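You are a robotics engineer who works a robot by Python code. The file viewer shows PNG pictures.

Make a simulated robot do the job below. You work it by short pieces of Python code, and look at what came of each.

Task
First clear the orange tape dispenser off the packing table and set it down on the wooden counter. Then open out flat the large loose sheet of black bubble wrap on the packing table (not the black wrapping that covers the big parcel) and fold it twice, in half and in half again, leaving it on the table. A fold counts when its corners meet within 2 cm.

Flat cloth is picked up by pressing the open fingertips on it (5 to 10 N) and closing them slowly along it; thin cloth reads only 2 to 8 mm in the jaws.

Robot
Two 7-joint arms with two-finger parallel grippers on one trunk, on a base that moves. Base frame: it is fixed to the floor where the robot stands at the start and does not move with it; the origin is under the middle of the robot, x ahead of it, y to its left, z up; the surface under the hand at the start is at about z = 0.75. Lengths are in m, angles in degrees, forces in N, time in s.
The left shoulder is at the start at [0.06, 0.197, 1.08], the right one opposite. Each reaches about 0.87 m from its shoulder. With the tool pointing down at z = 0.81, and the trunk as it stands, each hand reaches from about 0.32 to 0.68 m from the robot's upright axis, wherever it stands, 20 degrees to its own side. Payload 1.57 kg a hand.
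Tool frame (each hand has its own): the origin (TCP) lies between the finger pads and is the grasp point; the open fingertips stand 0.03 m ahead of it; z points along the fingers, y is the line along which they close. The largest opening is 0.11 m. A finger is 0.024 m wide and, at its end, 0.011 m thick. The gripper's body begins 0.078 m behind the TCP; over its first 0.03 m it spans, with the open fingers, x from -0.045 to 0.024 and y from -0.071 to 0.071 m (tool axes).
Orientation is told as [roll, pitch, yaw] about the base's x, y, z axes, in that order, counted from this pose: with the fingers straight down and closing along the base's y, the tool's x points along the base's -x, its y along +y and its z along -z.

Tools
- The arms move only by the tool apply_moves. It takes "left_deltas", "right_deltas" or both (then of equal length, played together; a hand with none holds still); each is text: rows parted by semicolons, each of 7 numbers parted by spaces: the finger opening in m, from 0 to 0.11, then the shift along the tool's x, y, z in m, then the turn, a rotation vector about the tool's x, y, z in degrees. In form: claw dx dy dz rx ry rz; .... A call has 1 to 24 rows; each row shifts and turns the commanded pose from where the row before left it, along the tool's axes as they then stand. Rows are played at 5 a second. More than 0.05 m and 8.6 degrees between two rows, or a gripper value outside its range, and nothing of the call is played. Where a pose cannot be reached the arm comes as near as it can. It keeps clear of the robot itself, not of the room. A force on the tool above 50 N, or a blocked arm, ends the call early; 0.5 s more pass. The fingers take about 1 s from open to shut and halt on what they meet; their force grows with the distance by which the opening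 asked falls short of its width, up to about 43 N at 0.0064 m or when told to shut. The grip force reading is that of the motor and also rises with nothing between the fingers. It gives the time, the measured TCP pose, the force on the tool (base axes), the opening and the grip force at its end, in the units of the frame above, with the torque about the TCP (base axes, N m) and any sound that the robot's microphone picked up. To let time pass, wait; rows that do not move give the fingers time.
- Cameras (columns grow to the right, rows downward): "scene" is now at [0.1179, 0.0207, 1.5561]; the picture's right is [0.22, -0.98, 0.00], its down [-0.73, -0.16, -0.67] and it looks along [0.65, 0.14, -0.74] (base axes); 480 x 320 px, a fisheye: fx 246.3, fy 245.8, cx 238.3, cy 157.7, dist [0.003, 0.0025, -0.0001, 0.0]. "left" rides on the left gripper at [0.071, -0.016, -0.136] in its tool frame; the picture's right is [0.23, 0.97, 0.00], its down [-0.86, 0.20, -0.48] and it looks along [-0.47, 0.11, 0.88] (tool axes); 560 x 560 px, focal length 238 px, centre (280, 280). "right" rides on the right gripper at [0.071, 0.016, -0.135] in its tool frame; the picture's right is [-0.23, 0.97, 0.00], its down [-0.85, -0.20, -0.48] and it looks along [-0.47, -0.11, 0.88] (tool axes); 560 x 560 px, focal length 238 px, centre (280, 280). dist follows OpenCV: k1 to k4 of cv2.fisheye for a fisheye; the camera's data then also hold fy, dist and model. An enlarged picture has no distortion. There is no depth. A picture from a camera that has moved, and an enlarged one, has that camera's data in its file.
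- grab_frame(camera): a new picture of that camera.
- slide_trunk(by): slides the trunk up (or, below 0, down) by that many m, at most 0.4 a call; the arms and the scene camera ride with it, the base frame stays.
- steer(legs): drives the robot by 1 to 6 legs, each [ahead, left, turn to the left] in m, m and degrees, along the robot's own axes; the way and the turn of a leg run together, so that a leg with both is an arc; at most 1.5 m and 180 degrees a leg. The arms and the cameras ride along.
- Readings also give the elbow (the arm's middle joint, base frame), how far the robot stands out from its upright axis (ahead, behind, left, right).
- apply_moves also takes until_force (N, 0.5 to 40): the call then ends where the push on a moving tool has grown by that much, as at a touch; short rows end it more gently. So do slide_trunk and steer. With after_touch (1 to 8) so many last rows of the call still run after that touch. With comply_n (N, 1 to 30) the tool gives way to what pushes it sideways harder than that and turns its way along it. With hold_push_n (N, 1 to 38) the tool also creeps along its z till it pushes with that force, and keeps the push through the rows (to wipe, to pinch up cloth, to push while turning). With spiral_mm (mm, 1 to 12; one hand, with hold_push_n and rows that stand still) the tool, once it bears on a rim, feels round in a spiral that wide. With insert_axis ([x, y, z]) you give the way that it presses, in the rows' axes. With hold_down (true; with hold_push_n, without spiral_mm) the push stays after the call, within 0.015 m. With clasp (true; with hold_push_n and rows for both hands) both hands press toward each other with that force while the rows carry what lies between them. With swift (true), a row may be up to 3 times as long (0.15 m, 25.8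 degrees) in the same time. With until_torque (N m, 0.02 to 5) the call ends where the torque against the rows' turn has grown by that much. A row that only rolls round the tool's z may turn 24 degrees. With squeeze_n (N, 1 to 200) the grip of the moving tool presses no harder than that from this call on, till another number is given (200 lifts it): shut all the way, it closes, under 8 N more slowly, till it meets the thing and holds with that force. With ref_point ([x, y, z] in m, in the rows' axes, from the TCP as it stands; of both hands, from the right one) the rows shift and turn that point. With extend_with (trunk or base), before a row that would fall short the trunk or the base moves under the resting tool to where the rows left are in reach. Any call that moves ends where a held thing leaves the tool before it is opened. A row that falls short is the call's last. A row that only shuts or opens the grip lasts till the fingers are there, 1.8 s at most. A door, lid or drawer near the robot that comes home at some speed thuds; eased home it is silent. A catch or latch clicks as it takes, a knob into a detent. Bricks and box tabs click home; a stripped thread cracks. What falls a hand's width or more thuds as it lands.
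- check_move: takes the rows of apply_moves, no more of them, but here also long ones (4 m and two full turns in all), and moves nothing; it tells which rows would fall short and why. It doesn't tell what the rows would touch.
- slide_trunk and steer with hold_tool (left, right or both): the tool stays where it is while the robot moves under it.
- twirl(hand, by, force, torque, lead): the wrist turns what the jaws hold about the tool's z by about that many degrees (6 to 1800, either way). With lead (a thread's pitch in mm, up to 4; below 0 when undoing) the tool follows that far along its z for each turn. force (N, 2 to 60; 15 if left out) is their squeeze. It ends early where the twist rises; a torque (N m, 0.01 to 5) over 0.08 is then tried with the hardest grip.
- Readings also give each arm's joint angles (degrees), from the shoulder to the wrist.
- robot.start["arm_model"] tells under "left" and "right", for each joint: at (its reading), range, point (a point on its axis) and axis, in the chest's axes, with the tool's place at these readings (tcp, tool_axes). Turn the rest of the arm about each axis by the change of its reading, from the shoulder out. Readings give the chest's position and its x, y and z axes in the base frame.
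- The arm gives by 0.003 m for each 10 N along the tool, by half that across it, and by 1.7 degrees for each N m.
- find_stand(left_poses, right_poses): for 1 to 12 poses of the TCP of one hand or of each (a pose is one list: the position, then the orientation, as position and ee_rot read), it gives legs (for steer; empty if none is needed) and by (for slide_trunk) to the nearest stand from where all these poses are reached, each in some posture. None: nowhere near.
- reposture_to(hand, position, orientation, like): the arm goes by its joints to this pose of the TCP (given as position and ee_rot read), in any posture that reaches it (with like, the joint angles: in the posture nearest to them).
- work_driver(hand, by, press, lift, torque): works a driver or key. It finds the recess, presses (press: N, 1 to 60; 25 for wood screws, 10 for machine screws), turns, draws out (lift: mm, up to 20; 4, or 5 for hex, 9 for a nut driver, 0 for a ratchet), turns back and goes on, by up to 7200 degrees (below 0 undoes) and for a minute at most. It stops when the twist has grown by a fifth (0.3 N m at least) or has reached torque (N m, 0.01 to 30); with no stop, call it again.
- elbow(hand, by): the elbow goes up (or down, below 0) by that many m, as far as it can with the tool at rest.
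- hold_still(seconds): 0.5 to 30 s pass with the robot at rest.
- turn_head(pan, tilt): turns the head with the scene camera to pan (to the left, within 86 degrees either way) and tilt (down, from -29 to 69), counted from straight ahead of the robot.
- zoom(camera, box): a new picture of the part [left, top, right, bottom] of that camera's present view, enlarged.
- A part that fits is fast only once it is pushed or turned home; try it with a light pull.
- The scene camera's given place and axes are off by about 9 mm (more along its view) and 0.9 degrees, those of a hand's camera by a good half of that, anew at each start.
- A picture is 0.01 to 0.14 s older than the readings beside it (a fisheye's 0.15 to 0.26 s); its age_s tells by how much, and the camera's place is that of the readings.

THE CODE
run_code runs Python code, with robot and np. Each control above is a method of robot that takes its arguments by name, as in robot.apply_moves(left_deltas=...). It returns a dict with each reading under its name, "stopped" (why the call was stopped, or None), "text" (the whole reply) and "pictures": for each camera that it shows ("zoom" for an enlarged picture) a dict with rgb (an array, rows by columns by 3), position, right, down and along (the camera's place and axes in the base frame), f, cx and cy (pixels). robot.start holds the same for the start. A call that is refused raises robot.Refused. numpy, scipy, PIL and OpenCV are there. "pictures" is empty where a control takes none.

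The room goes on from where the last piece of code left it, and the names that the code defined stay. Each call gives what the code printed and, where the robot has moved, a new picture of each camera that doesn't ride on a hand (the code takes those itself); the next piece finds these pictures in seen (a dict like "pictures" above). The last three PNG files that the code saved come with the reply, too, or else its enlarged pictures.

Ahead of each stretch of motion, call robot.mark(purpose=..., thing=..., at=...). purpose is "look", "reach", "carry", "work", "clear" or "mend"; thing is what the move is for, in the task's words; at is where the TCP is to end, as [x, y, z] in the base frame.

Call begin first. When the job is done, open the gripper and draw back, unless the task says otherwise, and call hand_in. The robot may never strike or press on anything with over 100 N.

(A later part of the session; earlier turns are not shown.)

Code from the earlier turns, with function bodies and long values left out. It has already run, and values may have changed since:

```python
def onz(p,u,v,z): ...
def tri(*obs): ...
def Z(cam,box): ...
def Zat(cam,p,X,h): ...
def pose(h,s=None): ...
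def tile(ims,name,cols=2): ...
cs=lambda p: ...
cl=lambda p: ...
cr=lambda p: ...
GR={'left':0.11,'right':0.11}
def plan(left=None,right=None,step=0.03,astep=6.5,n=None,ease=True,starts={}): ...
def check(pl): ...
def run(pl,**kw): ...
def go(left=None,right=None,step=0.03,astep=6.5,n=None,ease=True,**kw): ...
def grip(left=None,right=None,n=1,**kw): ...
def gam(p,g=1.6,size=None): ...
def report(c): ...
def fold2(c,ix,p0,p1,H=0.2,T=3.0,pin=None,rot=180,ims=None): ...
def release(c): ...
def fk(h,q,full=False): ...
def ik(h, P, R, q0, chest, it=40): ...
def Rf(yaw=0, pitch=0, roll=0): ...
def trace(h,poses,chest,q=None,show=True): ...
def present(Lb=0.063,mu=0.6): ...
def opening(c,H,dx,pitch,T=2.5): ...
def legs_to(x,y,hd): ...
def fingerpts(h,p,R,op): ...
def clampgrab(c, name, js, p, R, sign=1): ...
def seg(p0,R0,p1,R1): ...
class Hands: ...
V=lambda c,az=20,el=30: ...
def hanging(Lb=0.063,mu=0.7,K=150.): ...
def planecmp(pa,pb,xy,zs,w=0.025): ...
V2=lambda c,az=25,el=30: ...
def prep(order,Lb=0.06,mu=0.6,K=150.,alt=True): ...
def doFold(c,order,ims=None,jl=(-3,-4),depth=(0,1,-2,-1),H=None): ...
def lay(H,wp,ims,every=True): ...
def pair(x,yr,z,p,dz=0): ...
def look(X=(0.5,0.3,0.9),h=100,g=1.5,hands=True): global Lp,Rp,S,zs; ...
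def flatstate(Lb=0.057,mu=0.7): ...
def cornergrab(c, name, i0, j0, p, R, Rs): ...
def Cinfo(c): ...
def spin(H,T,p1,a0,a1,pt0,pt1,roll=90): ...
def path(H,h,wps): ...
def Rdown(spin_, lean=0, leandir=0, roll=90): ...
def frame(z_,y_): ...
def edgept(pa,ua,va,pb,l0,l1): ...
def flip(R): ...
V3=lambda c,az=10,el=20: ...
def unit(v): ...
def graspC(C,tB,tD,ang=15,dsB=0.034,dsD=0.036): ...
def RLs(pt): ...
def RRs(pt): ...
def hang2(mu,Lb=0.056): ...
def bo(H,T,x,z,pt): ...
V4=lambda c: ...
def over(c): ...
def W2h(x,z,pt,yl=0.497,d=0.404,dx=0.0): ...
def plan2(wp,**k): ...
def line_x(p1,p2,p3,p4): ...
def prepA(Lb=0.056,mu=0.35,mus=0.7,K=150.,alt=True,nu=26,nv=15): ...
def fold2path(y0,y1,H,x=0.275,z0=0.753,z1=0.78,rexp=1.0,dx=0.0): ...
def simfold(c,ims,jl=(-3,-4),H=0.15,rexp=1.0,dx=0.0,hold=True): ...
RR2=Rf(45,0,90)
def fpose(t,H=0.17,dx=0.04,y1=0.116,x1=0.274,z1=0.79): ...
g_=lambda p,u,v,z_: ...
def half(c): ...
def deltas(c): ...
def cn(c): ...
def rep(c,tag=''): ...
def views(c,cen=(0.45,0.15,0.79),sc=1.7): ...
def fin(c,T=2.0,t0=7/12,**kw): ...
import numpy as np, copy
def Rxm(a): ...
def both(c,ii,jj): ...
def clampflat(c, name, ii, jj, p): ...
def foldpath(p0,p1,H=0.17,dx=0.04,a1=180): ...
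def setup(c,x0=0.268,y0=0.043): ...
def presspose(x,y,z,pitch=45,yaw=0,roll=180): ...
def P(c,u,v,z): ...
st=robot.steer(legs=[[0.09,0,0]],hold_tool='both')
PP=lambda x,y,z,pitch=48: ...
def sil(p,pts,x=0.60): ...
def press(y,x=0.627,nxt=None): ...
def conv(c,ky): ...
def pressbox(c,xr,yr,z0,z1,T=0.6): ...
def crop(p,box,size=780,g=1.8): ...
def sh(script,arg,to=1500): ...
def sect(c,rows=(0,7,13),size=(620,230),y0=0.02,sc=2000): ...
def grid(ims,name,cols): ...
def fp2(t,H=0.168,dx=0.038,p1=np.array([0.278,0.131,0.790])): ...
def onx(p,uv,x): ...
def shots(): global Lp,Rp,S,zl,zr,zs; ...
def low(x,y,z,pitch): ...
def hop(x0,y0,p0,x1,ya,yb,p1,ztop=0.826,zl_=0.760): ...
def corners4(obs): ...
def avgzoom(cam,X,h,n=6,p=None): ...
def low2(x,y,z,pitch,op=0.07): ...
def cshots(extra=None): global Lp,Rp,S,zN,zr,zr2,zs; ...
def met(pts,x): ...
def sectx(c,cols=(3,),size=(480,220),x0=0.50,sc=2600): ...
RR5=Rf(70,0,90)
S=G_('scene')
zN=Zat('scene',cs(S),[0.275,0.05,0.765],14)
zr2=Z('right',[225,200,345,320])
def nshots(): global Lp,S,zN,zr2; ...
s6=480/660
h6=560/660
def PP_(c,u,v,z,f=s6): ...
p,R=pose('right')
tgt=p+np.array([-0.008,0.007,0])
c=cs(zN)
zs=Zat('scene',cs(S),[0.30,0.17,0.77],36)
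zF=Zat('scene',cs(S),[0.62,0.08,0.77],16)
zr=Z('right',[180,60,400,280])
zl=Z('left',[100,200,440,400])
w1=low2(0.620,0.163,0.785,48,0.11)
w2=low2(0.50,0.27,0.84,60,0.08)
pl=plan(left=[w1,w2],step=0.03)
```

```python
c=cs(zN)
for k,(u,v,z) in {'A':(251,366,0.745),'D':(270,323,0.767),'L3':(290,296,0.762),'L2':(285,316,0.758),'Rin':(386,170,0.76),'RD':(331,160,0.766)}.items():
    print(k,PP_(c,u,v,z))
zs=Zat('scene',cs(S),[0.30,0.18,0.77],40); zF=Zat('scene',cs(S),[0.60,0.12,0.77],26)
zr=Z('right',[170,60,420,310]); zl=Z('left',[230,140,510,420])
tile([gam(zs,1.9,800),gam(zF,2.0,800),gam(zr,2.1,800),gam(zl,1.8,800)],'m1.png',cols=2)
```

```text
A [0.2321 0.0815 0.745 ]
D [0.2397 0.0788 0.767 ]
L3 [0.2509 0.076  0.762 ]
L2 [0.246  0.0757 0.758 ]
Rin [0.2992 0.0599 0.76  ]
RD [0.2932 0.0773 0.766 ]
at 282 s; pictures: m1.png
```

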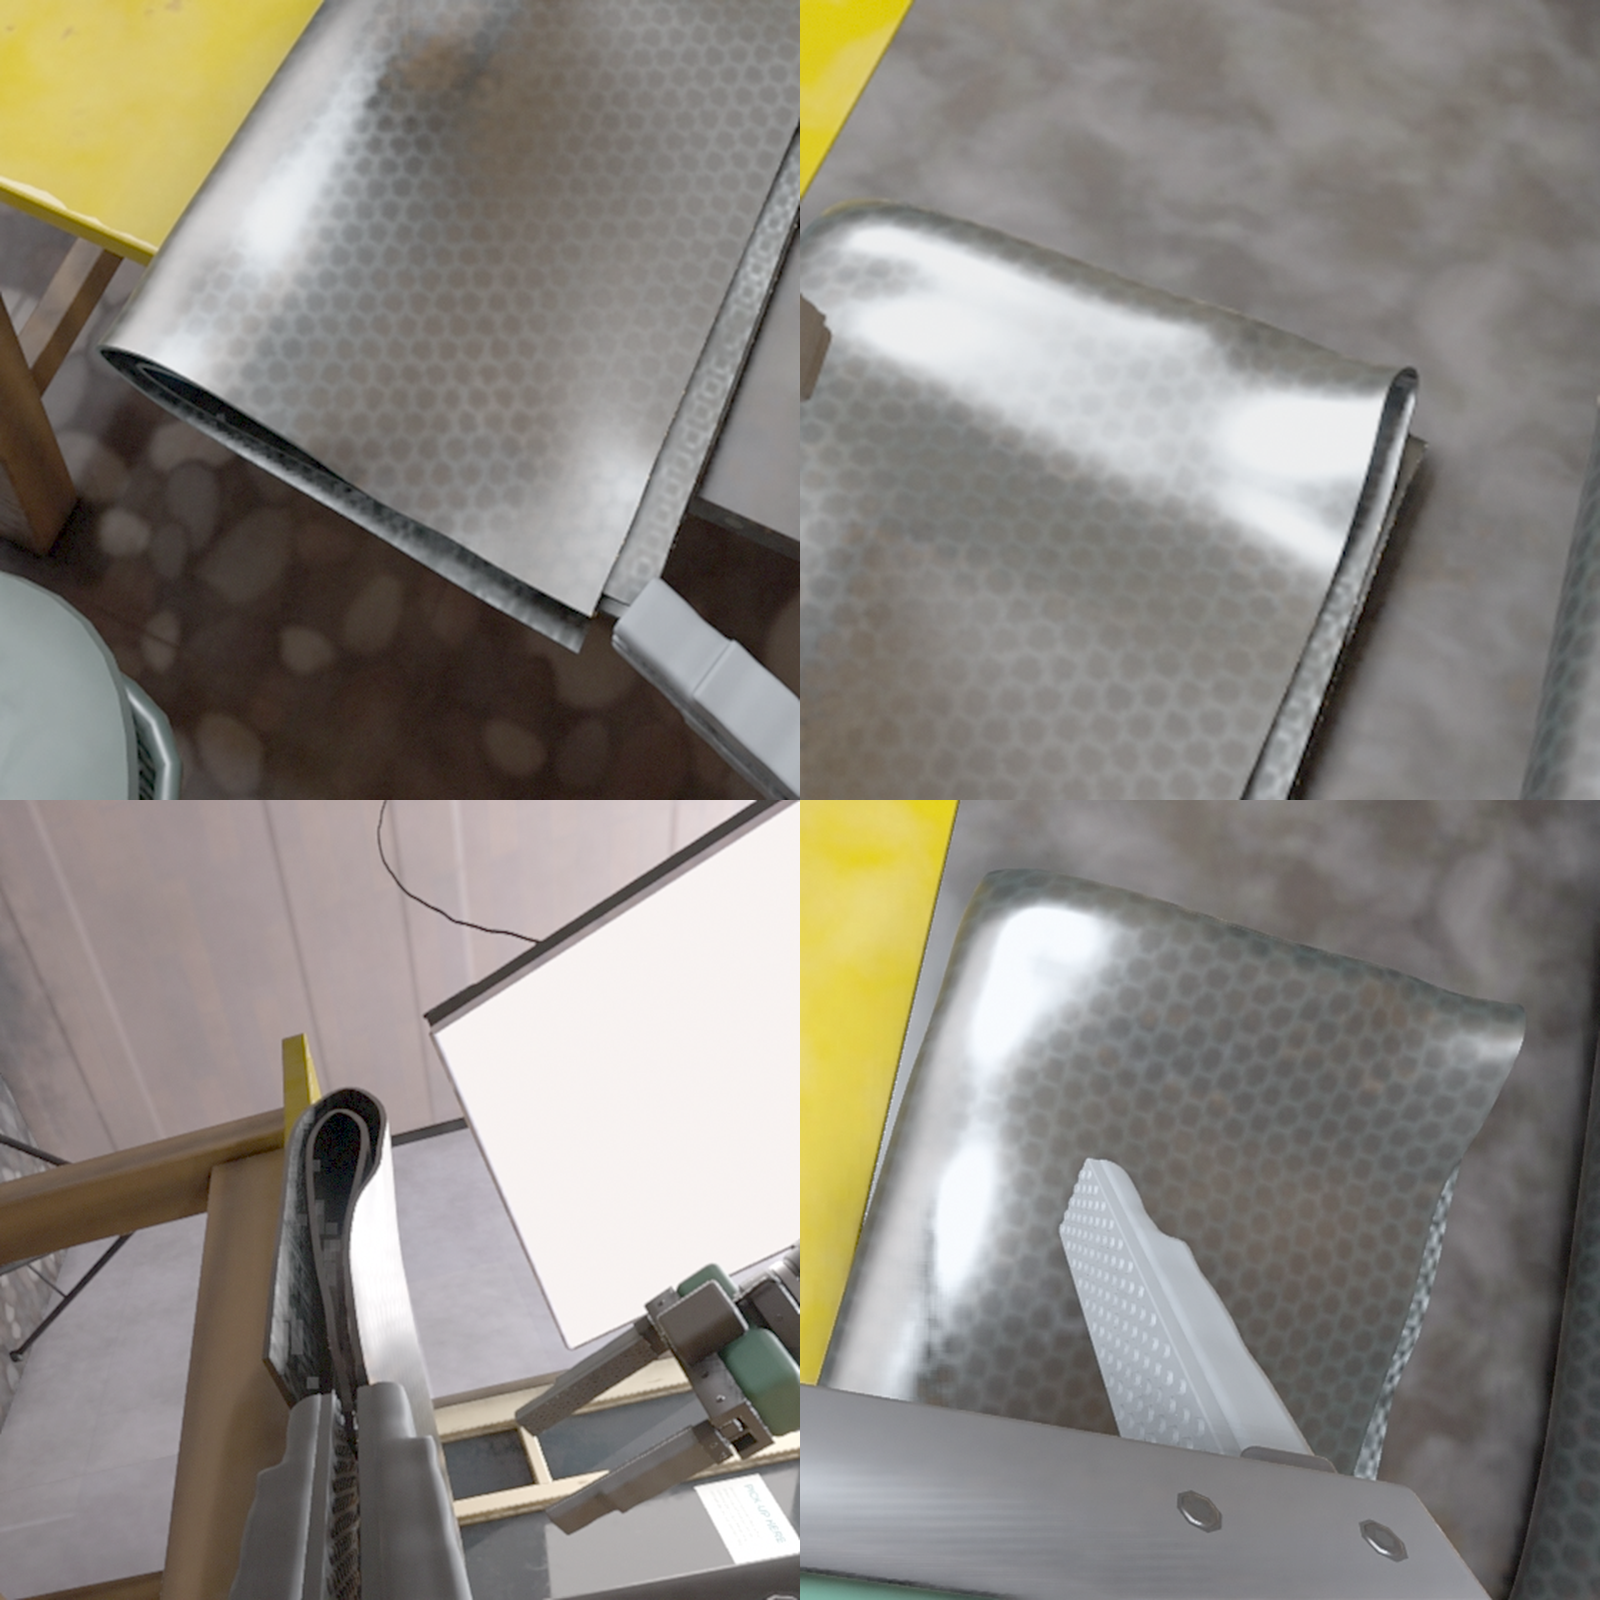

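```python
a=480/800;b=560/800
print('outer apex',tri((cs(zs),100*a,352*a),(cr(zr),355*b,288*b)))
print('inner apex',tri((cs(zs),138*a,363*a),(cr(zr),345*b,309*b)))
print('A',tri((cs(zs),580*a,652*a),(cr(zr),267*b,558*b)))
for u,v in [(100,350),(130,292),(160,245),(225,130),(320,0)]:
    print([np.round(onz(cs(zs),u*a,v*a,z),4) for z in (0.765,0.772)])
for u,v in [(20,580),(80,400),(130,260),(170,110)]:
    print('L',np.round(onz(cl(zl),u*b,v*b,0.767),4))
print(zs['rgb'].shape,zr['rgb'].shape)
```

```text
outer apex (array([0.2552, 0.2964, 0.7801]), [0.0016, 0.0016])
inner apex (array([0.2582, 0.2821, 0.774 ]), [0.0008, 0.0008])
A (array([0.2333, 0.0802, 0.7451]), [0.0007, 0.0007])
[array([0.2591, 0.3022, 0.765 ]), array([0.2569, 0.2999, 0.772 ])]
[array([0.2853, 0.3028, 0.765 ]), array([0.2829, 0.3005, 0.772 ])]
[array([0.3082, 0.3011, 0.765 ]), array([0.3056, 0.2988, 0.772 ])]
[array([0.3663, 0.3   , 0.765 ]), array([0.3633, 0.2977, 0.772 ])]
[array([0.4422, 0.2894, 0.765 ]), array([0.4385, 0.2872, 0.772 ])]
L [0.4296 0.2893 0.767 ]
L [0.4996 0.2806 0.767 ]
L [0.5558 0.2724 0.767 ]
L [0.6163 0.2686 0.767 ]
(480, 480, 3) (560, 560, 3)
at 282 s; pictures: none, as the robot has not moved
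```

```python
w1=low2(0.32,0.328,0.81,80,0.02)
w2=low2(0.266,0.326,0.760,85,0.003)
w3=low2(0.266,0.299,0.759,85,0.003)
pl=plan(left=[w1,w2],step=0.032)
print(check(pl)['text'][:300])
robot.mark(purpose='mend',thing='black bubble wrap sheet',at=[float(v) for v in w3[0]])
run(pl)
go(left=[w3],n=6,ease=False,until_force=3)
print(st['right_contact_force'])
cshots()
```

```text
10 rows: every row is in reach
every row is in reach
t 284.8 stopped None
left [0.276, 0.3246, 0.7922] [-0.2, 5.0, -179.6] F [-0.2, 0.5, -0.1] open 0.0102 grip 0.0 J [43.5, 44.0, 22.0, 124.5, 124.0, -15.7, 26.7]
left joints allow a turn about the tool's z of: [210.0, -180.0] | robot x, y, heading: [-0.1219, -0.0105, 0.3]
t 286.4 stopped None
left [0.2739, 0.2993, 0.7879] [0.0, 4.9, 179.8] F [0.2, 0.0, 0.3] open 0.0038 grip 0.1 J [36.8, 43.1, 18.8, 126.8, 122.3, -12.9, 32.9]
left joints allow a turn about the tool's z of: [220.0, -170.0] | robot x, y, heading: [-0.1219, -0.0105, 0.3]
[0.3, 0.7, -0.1]
at 286 s; pictures: scene, m1.png
```

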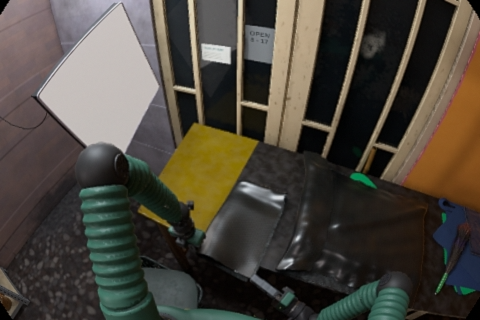

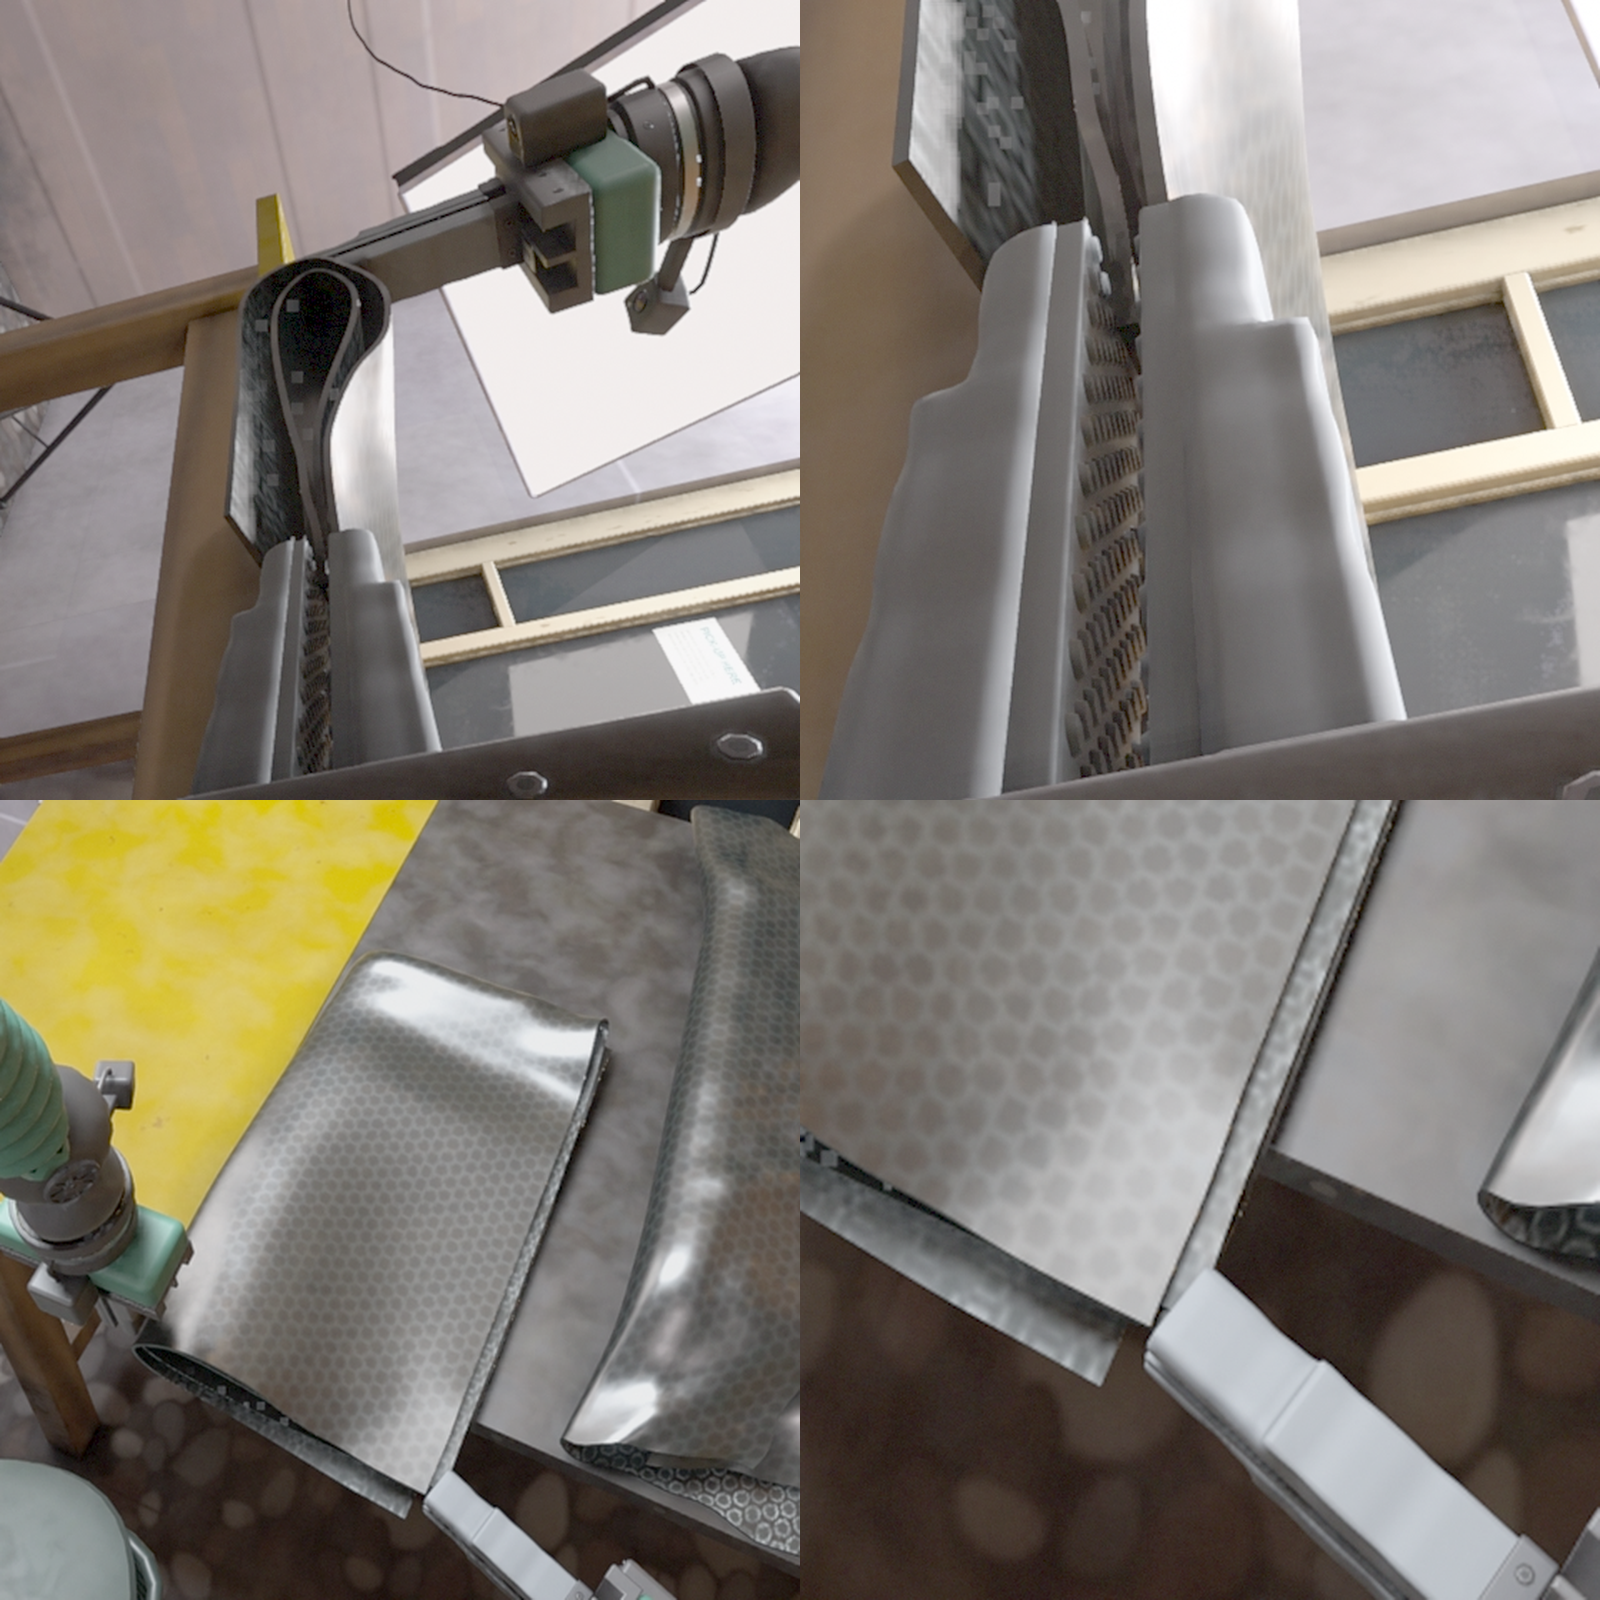

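```python
c=cs(zN)
print('A',tri((c,302*a,585*a),(cr(zr2),95*b,163*b)))
for k,(u,v,z) in {'D':(352,528,0.767),'L3':(362,508,0.762),'Rin':(420,450,0.76),'Rin2':(590,0,0.76),'RD':(548,0,0.766)}.items():
    print(k,np.round(onz(c,u*a,v*a,z),4))
print('outer apex',tri((cs(zs),135*a,550*a),(cr(zr),322*b,256*b)))
print(pose('right')[0]+0.03*pose('right')[1][:,2])
import os; print(os.listdir('.'))
```

```text
A (array([0.2335, 0.0788, 0.7405]), [0.0009, 0.0009])
D [0.2427 0.0704 0.767 ]
L3 [0.2497 0.0698 0.762 ]
Rin [0.2693 0.0605 0.76  ]
Rin2 [0.4046 0.0539 0.76  ]
RD [0.397 0.065 0.766]
outer apex (array([0.2521, 0.2784, 0.7774]), [0.0016, 0.0016])
[0.2507 0.0653 0.7601]
['now.json', 'sl.png', '.link', 'r.png', 'm2.png', 'e2.py', '.new', '.mark', 'e4.py', 's.png', 'h.png', 'e1.py', 'e3.py', 'h2.py', 'h4.py', 'res.pkl', '.shown', 'z3.png', 'z1.png', 'cl.py', 'm1.png', 'l.png', 'z.png', 'h3.py', 'e7.py', 'printed.txt', 'e5.py', '__pycache__', 'e6.py', 'cl3.py', 'pics', 'res4.pkl', 'z2.png', 'res3.pkl', 'cl2.py', 'sr.png', 'res2.pkl']
at 286 s; pictures: none, as the robot has not moved
```

```python
p,R=pose('right')
tgt=p+np.array([0.0,0.008,-0.0005])
robot.mark(purpose='mend',thing='black bubble wrap sheet',at=[float(v) for v in tgt])
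go(right=[(tgt,RR5,GR['right'])],n=4,ease=False)
cshots()
```

```text
t 287.5 stopped None
right [0.2416, 0.044, 0.7591] [90.1, 0.1, -20.2] F [-0.4, 0.0, 0.2] open 0.0042 grip 26.4 J [20.3, 98.4, 16.5, 109.2, -84.4, -74.7, 61.6]
right joints allow a turn about the tool's z of: [110.0, -250.0] | robot x, y, heading: [-0.1219, -0.0105, 0.3]
at 288 s; pictures: scene, m1.png
```

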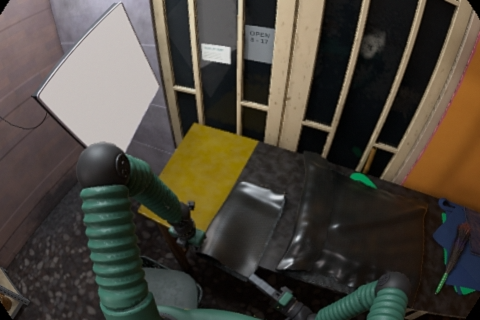

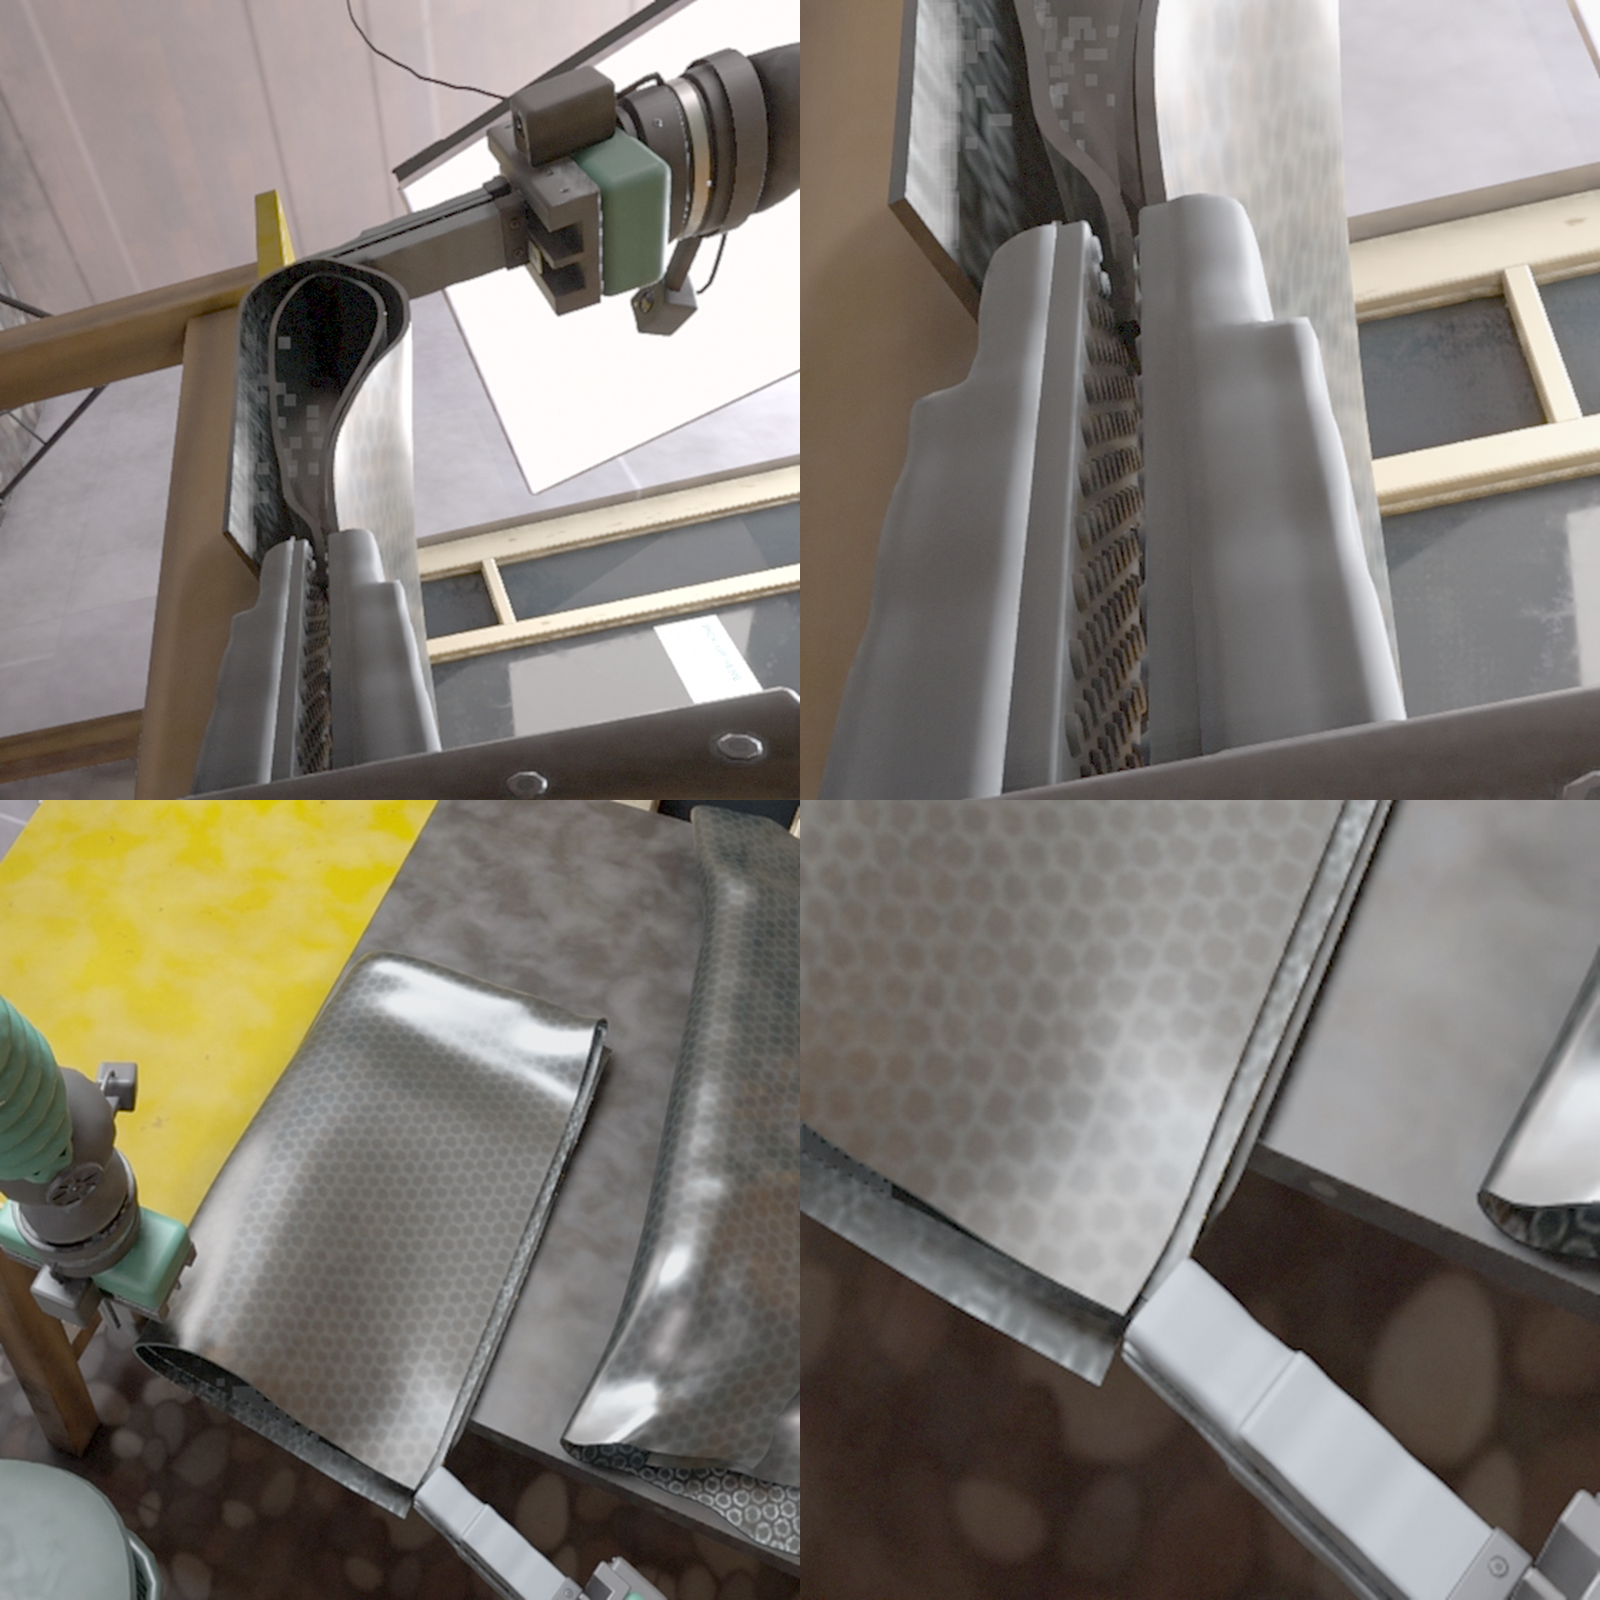

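```python
w1=low2(0.266,0.325,0.770,85,0.003)
w2=low2(0.262,0.345,0.84,85,0.02)
robot.mark(purpose='clear',thing='black bubble wrap sheet',at=[float(v) for v in w2[0]])
go(left=[w1,w2],step=0.022)
cshots()
```

```text
t 289.2 stopped None
left [0.2728, 0.3438, 0.8708] [0.1, 5.0, 179.8] F [-0.5, -0.4, 0.6] open 0.02 grip 0.0 J [62.3, 35.0, 40.8, 125.4, 136.5, -29.0, 10.5]
left joints allow a turn about the tool's z of: [200.0, -180.0] | robot x, y, heading: [-0.1219, -0.0105, 0.3]
at 289 s; pictures: scene, m1.png
```

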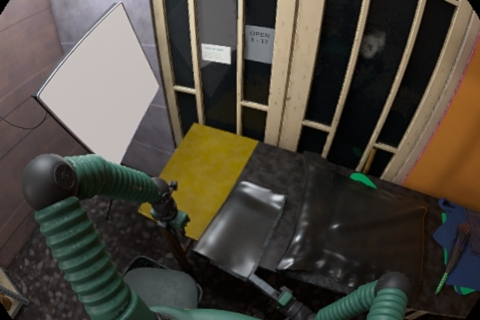

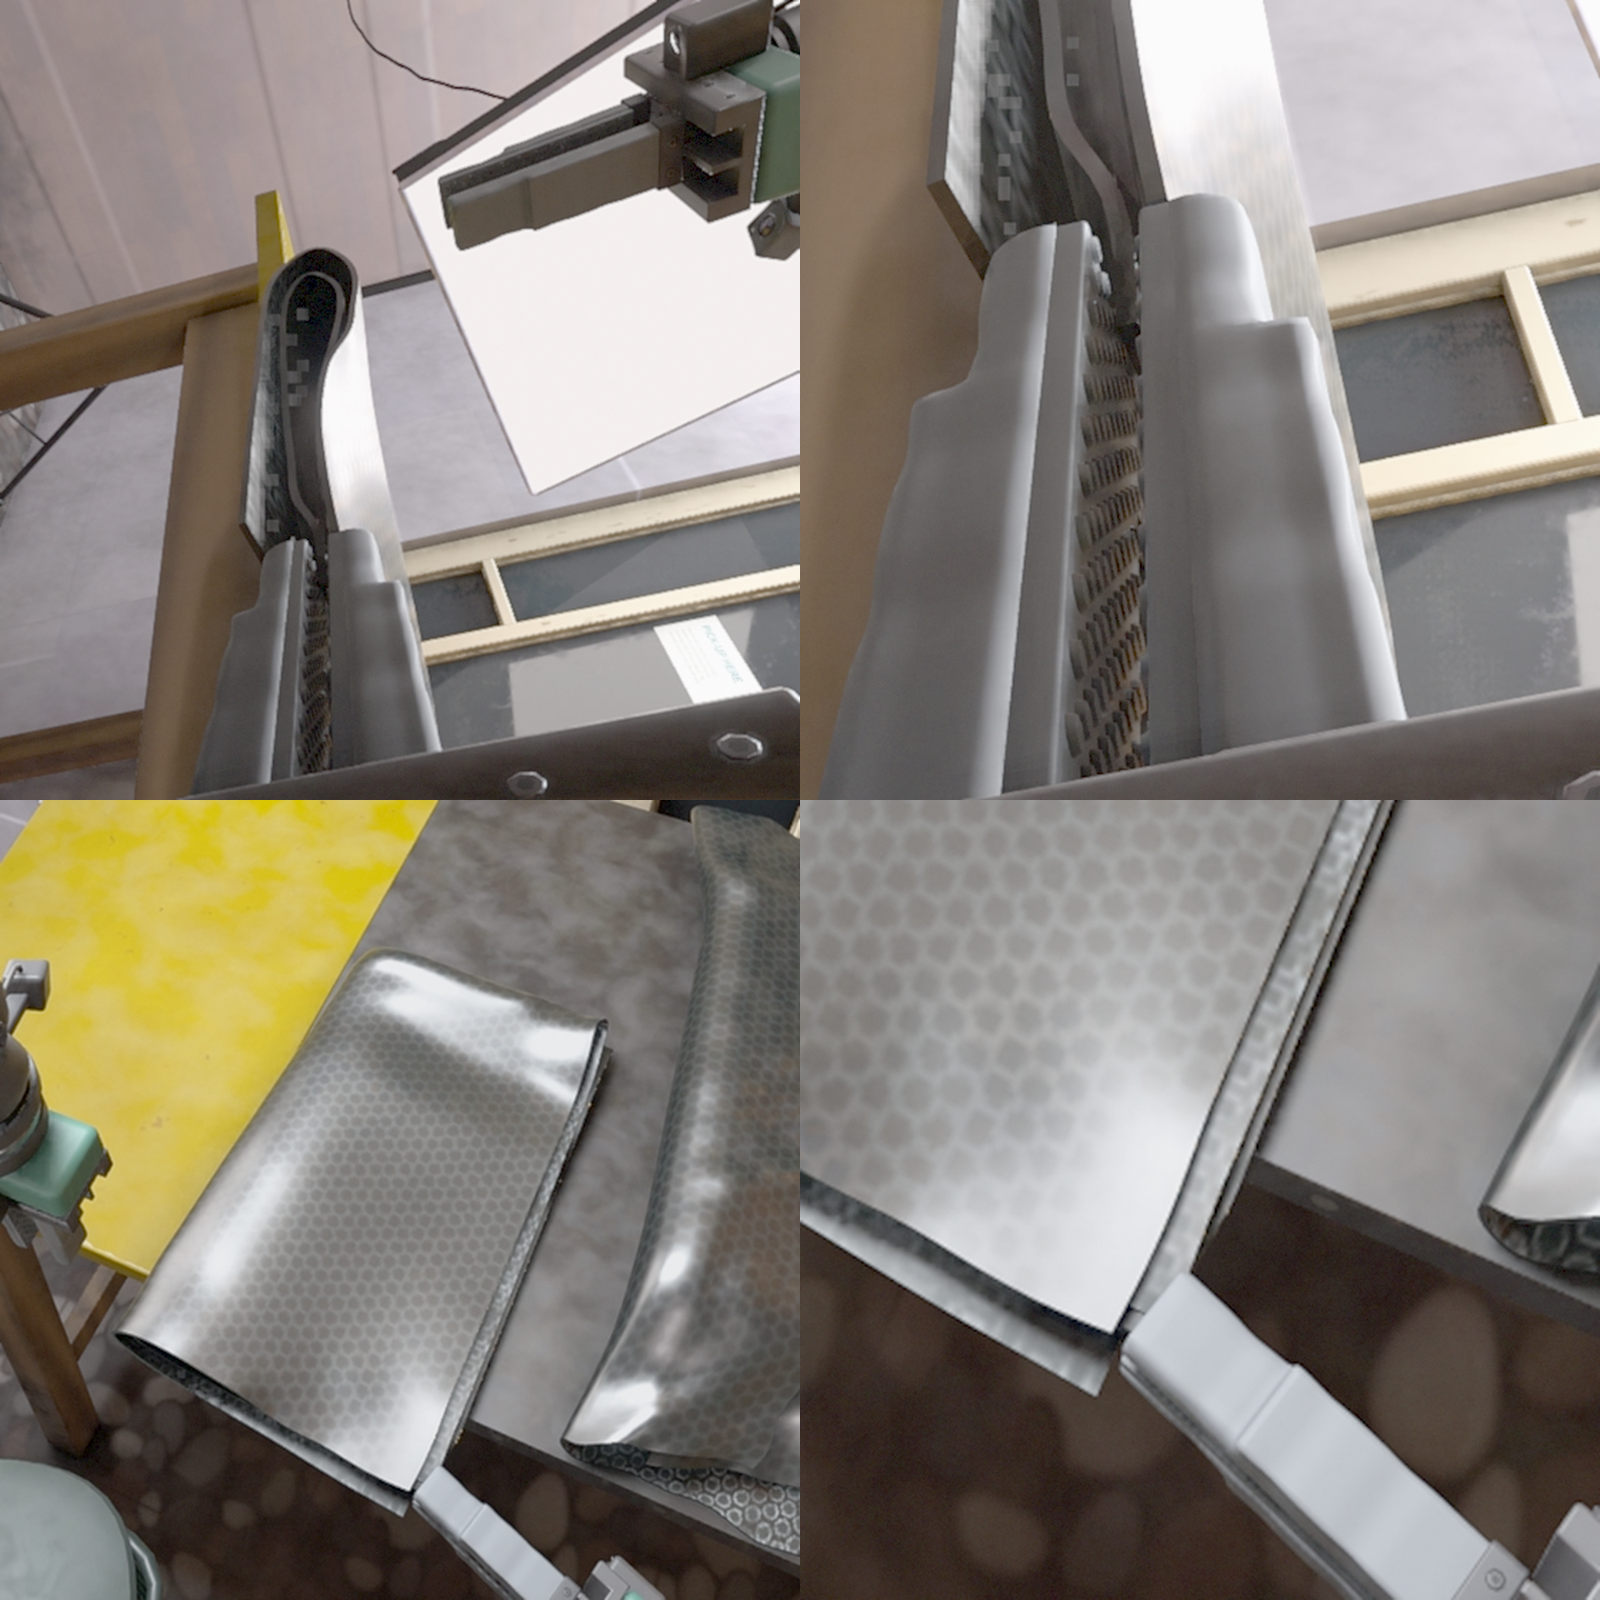

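```python
p,R=pose('right')
tgt=np.array([0.210,0.044,0.759])
robot.mark(purpose='clear',thing='black bubble wrap sheet',at=[float(v) for v in tgt])
grip(right=0.024,n=1,quiet=True)
go(right=[(p-0.012*R[:,2],RR5,0.03),(tgt,RR2,0.045)],step=0.012,astep=5)
cshots()
```

```text
t 292.1 stopped None
right [0.2116, 0.0432, 0.7603] [89.6, -0.2, -42.8] F [-0.5, 0.2, -1.2] open 0.0435 grip 0.0 J [27.5, 112.6, 20.2, 118.9, -70.4, -84.8, 34.9]
right hand out of reach, approached as far as the arm can: row 8 (row 8: the arm would meet the robot's body; short by 0.004 m and 2.0 degrees) | right joints allow a turn about the tool's z of: [140.0, -220.0] | robot x, y, heading: [-0.1219, -0.0105, 0.3]
at 292 s; pictures: scene, m1.png
```

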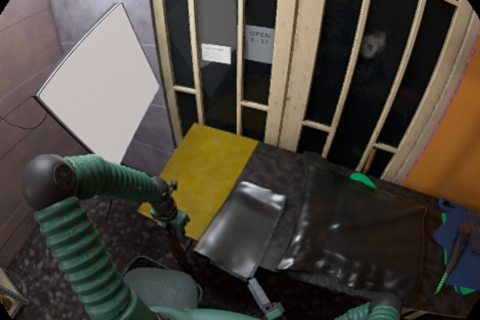

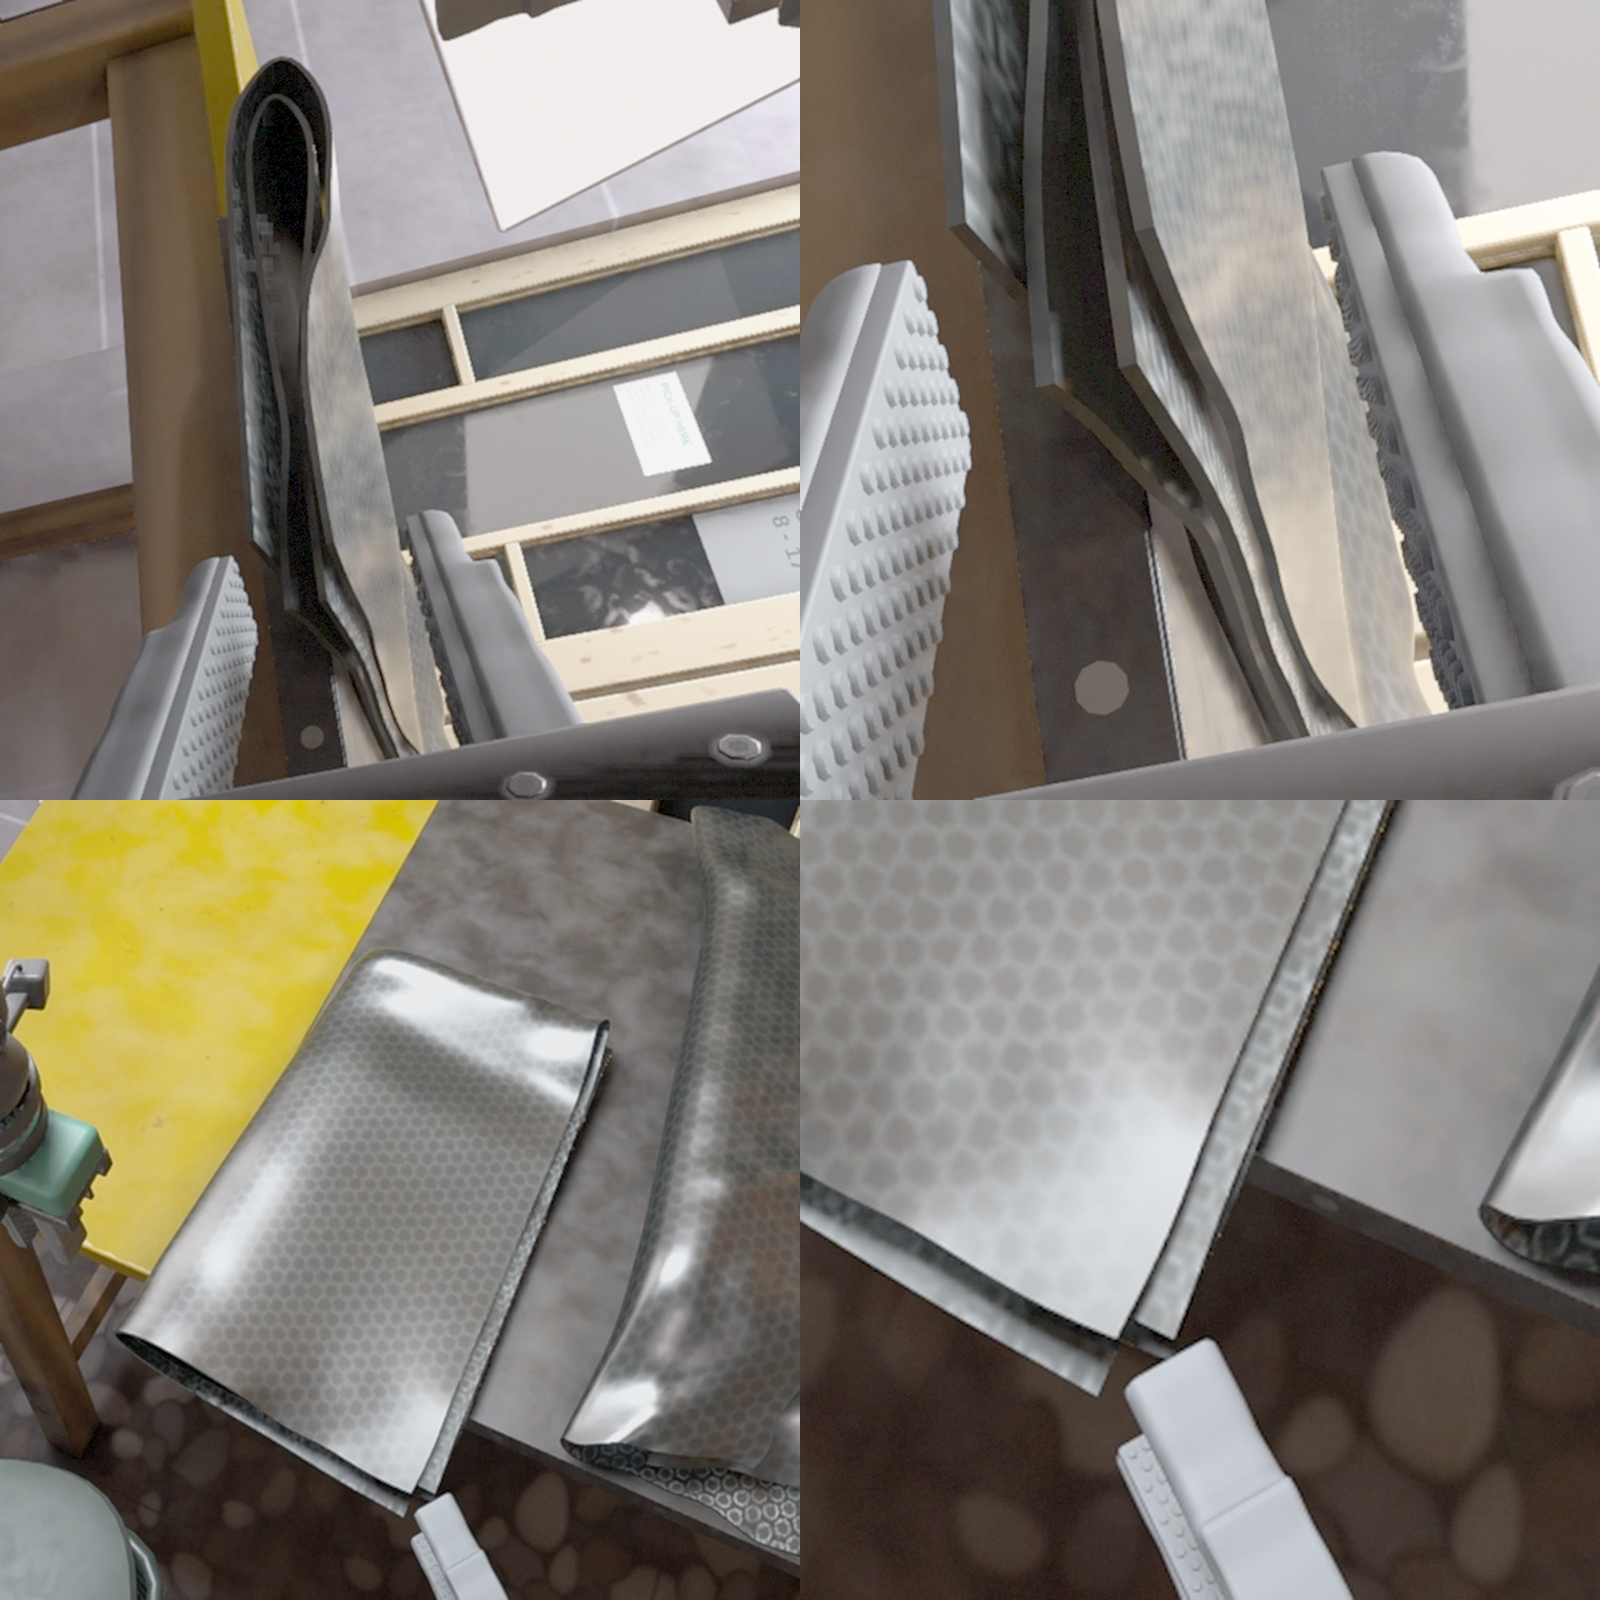

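```python
zN2=Zat('scene',cs(S),[0.243,0.07,0.755],7)
tile([gam(zN2,2.4,800)],'m1.png',cols=1)
C4=corners4([(cs(zN),{'A':(300,594),'B':(374,553),'C':(373,538),'D':(316,539)},a),(cr(zr2),{'A':(157,225),'B':(245,386),'C':(328,366),'D':(345,230)},b)])
```

```text
A [0.2322 0.0804 0.7448] [0.0001, 0.0001]
B [0.2473 0.0654 0.7495] [0.0003, 0.0003]
C [0.2477 0.0662 0.7596] [0.0005, 0.0005]
D [0.2404 0.0794 0.7649] [0.0005, 0.0005]
AB [ 15.1 -15.    4.7] plan 21.3  3D 21.8
AC [ 15.5 -14.2  14.8] plan 21.0  3D 25.7
AD [ 8.2 -1.  20.1] plan 8.3  3D 21.7
BC [ 0.4  0.8 10.1] plan 0.9  3D 10.1
BD [-6.9 14.  15.4] plan 15.6  3D 21.9
CD [-7.3 13.2  5.3] plan 15.1  3D 16.0
at 292 s; pictures: m1.png
```

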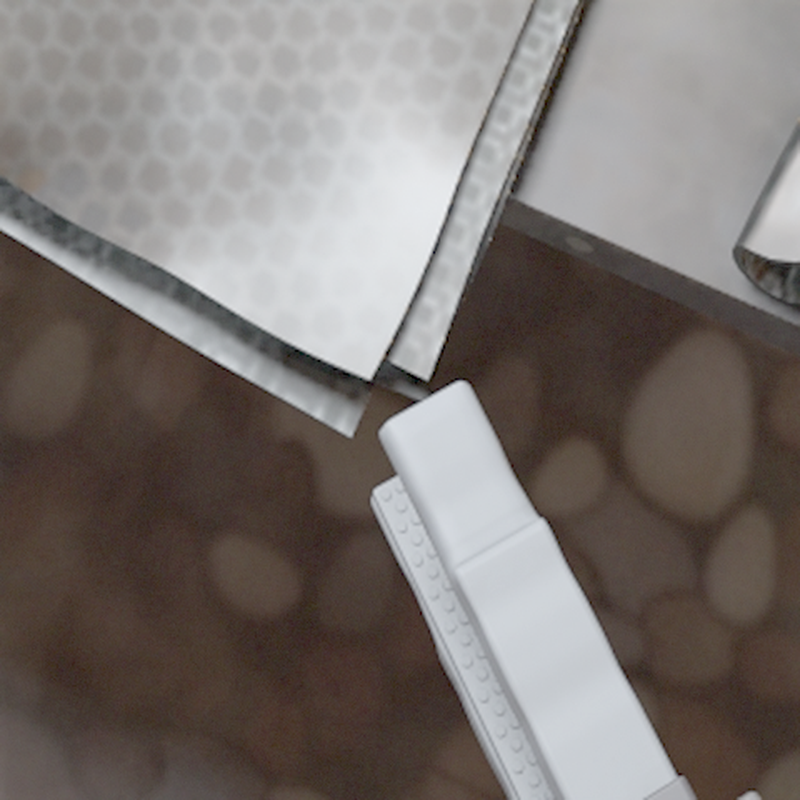

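```python
RL=Rf(-20,12,90)
print(np.round(RL,3))
def tipP(x,y,z,R): return np.array([x,y,z])-0.03*R[:,2]
g0=tipP(0.273,0.174,0.760,RL)
pre=g0-0.05*RL[:,2]
mid=(np.array([0.215,0.29,0.84]),Rf(-15,45,130),0.04)
end=tipP(0.351,0.174,0.7705,RL)
for RLx in [(-20,12),(-30,12),(-40,12),(-10,12)]:
    R_=Rf(RLx[0],RLx[1],90);g=tipP(0.273,0.174,0.760,R_)
    pl=plan(left=[mid,(g-0.05*R_[:,2],R_,0.05),(g,R_,0.05),(tipP(0.351,0.174,0.7705,R_),R_,0.05)],step=0.05,astep=8.4,ease=False)
    print(RLx,len(pl['left'][2]),check(pl)['text'][:500])
# near edges at mid
zs2=Zat('scene',cs(S),[0.26,0.18,0.76],34)
tile([gam(zs2,2.2,1000)],'m1.png',cols=1)
```

```text
[[ 0.342  0.195  0.919]
 [ 0.94  -0.071 -0.335]
 [-0.     0.978 -0.208]]
15 rows: left hand would fall short: row 5, 6, 7, 8, 9, 10, 11 (row 5: joint 4 at its end (1 is at the shoulder); short by 0.012 m and 7.0 degrees; another posture of the arm reaches the last pose; with extend_with the robot looks for a place from which the rows are in reach)
(-20, 12) 15 left hand would fall short: row 5, 6, 7, 8, 9, 10, 11 (row 5: joint 4 at its end (1 is at the shoulder); short by 0.012 m and 7.0 degrees; another posture of the arm reaches the last pose; with extend_with the robot looks for a place from which the rows are in reach)
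15 rows: left hand would fall short: row 5, 6, 7, 8, 9 (row 5: joint 4 at its end (1 is at the shoulder); short by 0.012 m and 7.0 degrees; another posture of the arm reaches the last pose; with extend_with the robot looks for a place from which the rows are in reach)
(-30, 12) 15 left hand would fall short: row 5, 6, 7, 8, 9 (row 5: joint 4 at its end (1 is at the shoulder); short by 0.012 m and 7.0 degrees; another posture of the arm reaches the last pose; with extend_with the robot looks for a place from which the rows are in reach)
15 rows: left hand would fall short: row 5, 6, 7, 8 (row 5: joint 4 at its end (1 is at the shoulder); short by 0.013 m and 8.0 degrees; another posture of the arm reaches the last pose; with extend_with the robot looks for a place from which the rows are in reach)
(-40, 12) 15 left hand would fall short: row 5, 6, 7, 8 (row 5: joint 4 at its end (1 is at the shoulder); short by 0.013 m and 8.0 degrees; another posture of the arm reaches the last pose; with extend_with the robot looks for a place from which the rows are in reach)
16 rows: left hand would fall short: row 5, 6, 7, 8, 9, 10, 11, 12, 13, 14, 15 (row 5: joint 4 at its end (1 is at the shoulder); short by 0.009 m and 5.0 degrees; another posture of the arm reaches the last pose; with extend_with the robot looks for a place from which the rows are in reach)
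(-10, 12) 16 left hand would fall short: row 5, 6, 7, 8, 9, 10, 11, 12, 13, 14, 15 (row 5: joint 4 at its end (1 is at the shoulder); short by 0.009 m and 5.0 degrees; another posture of the arm reaches the last pose; with extend_with the robot looks for a place from which the rows are in reach)
at 292 s; pictures: scene, m1.png
```

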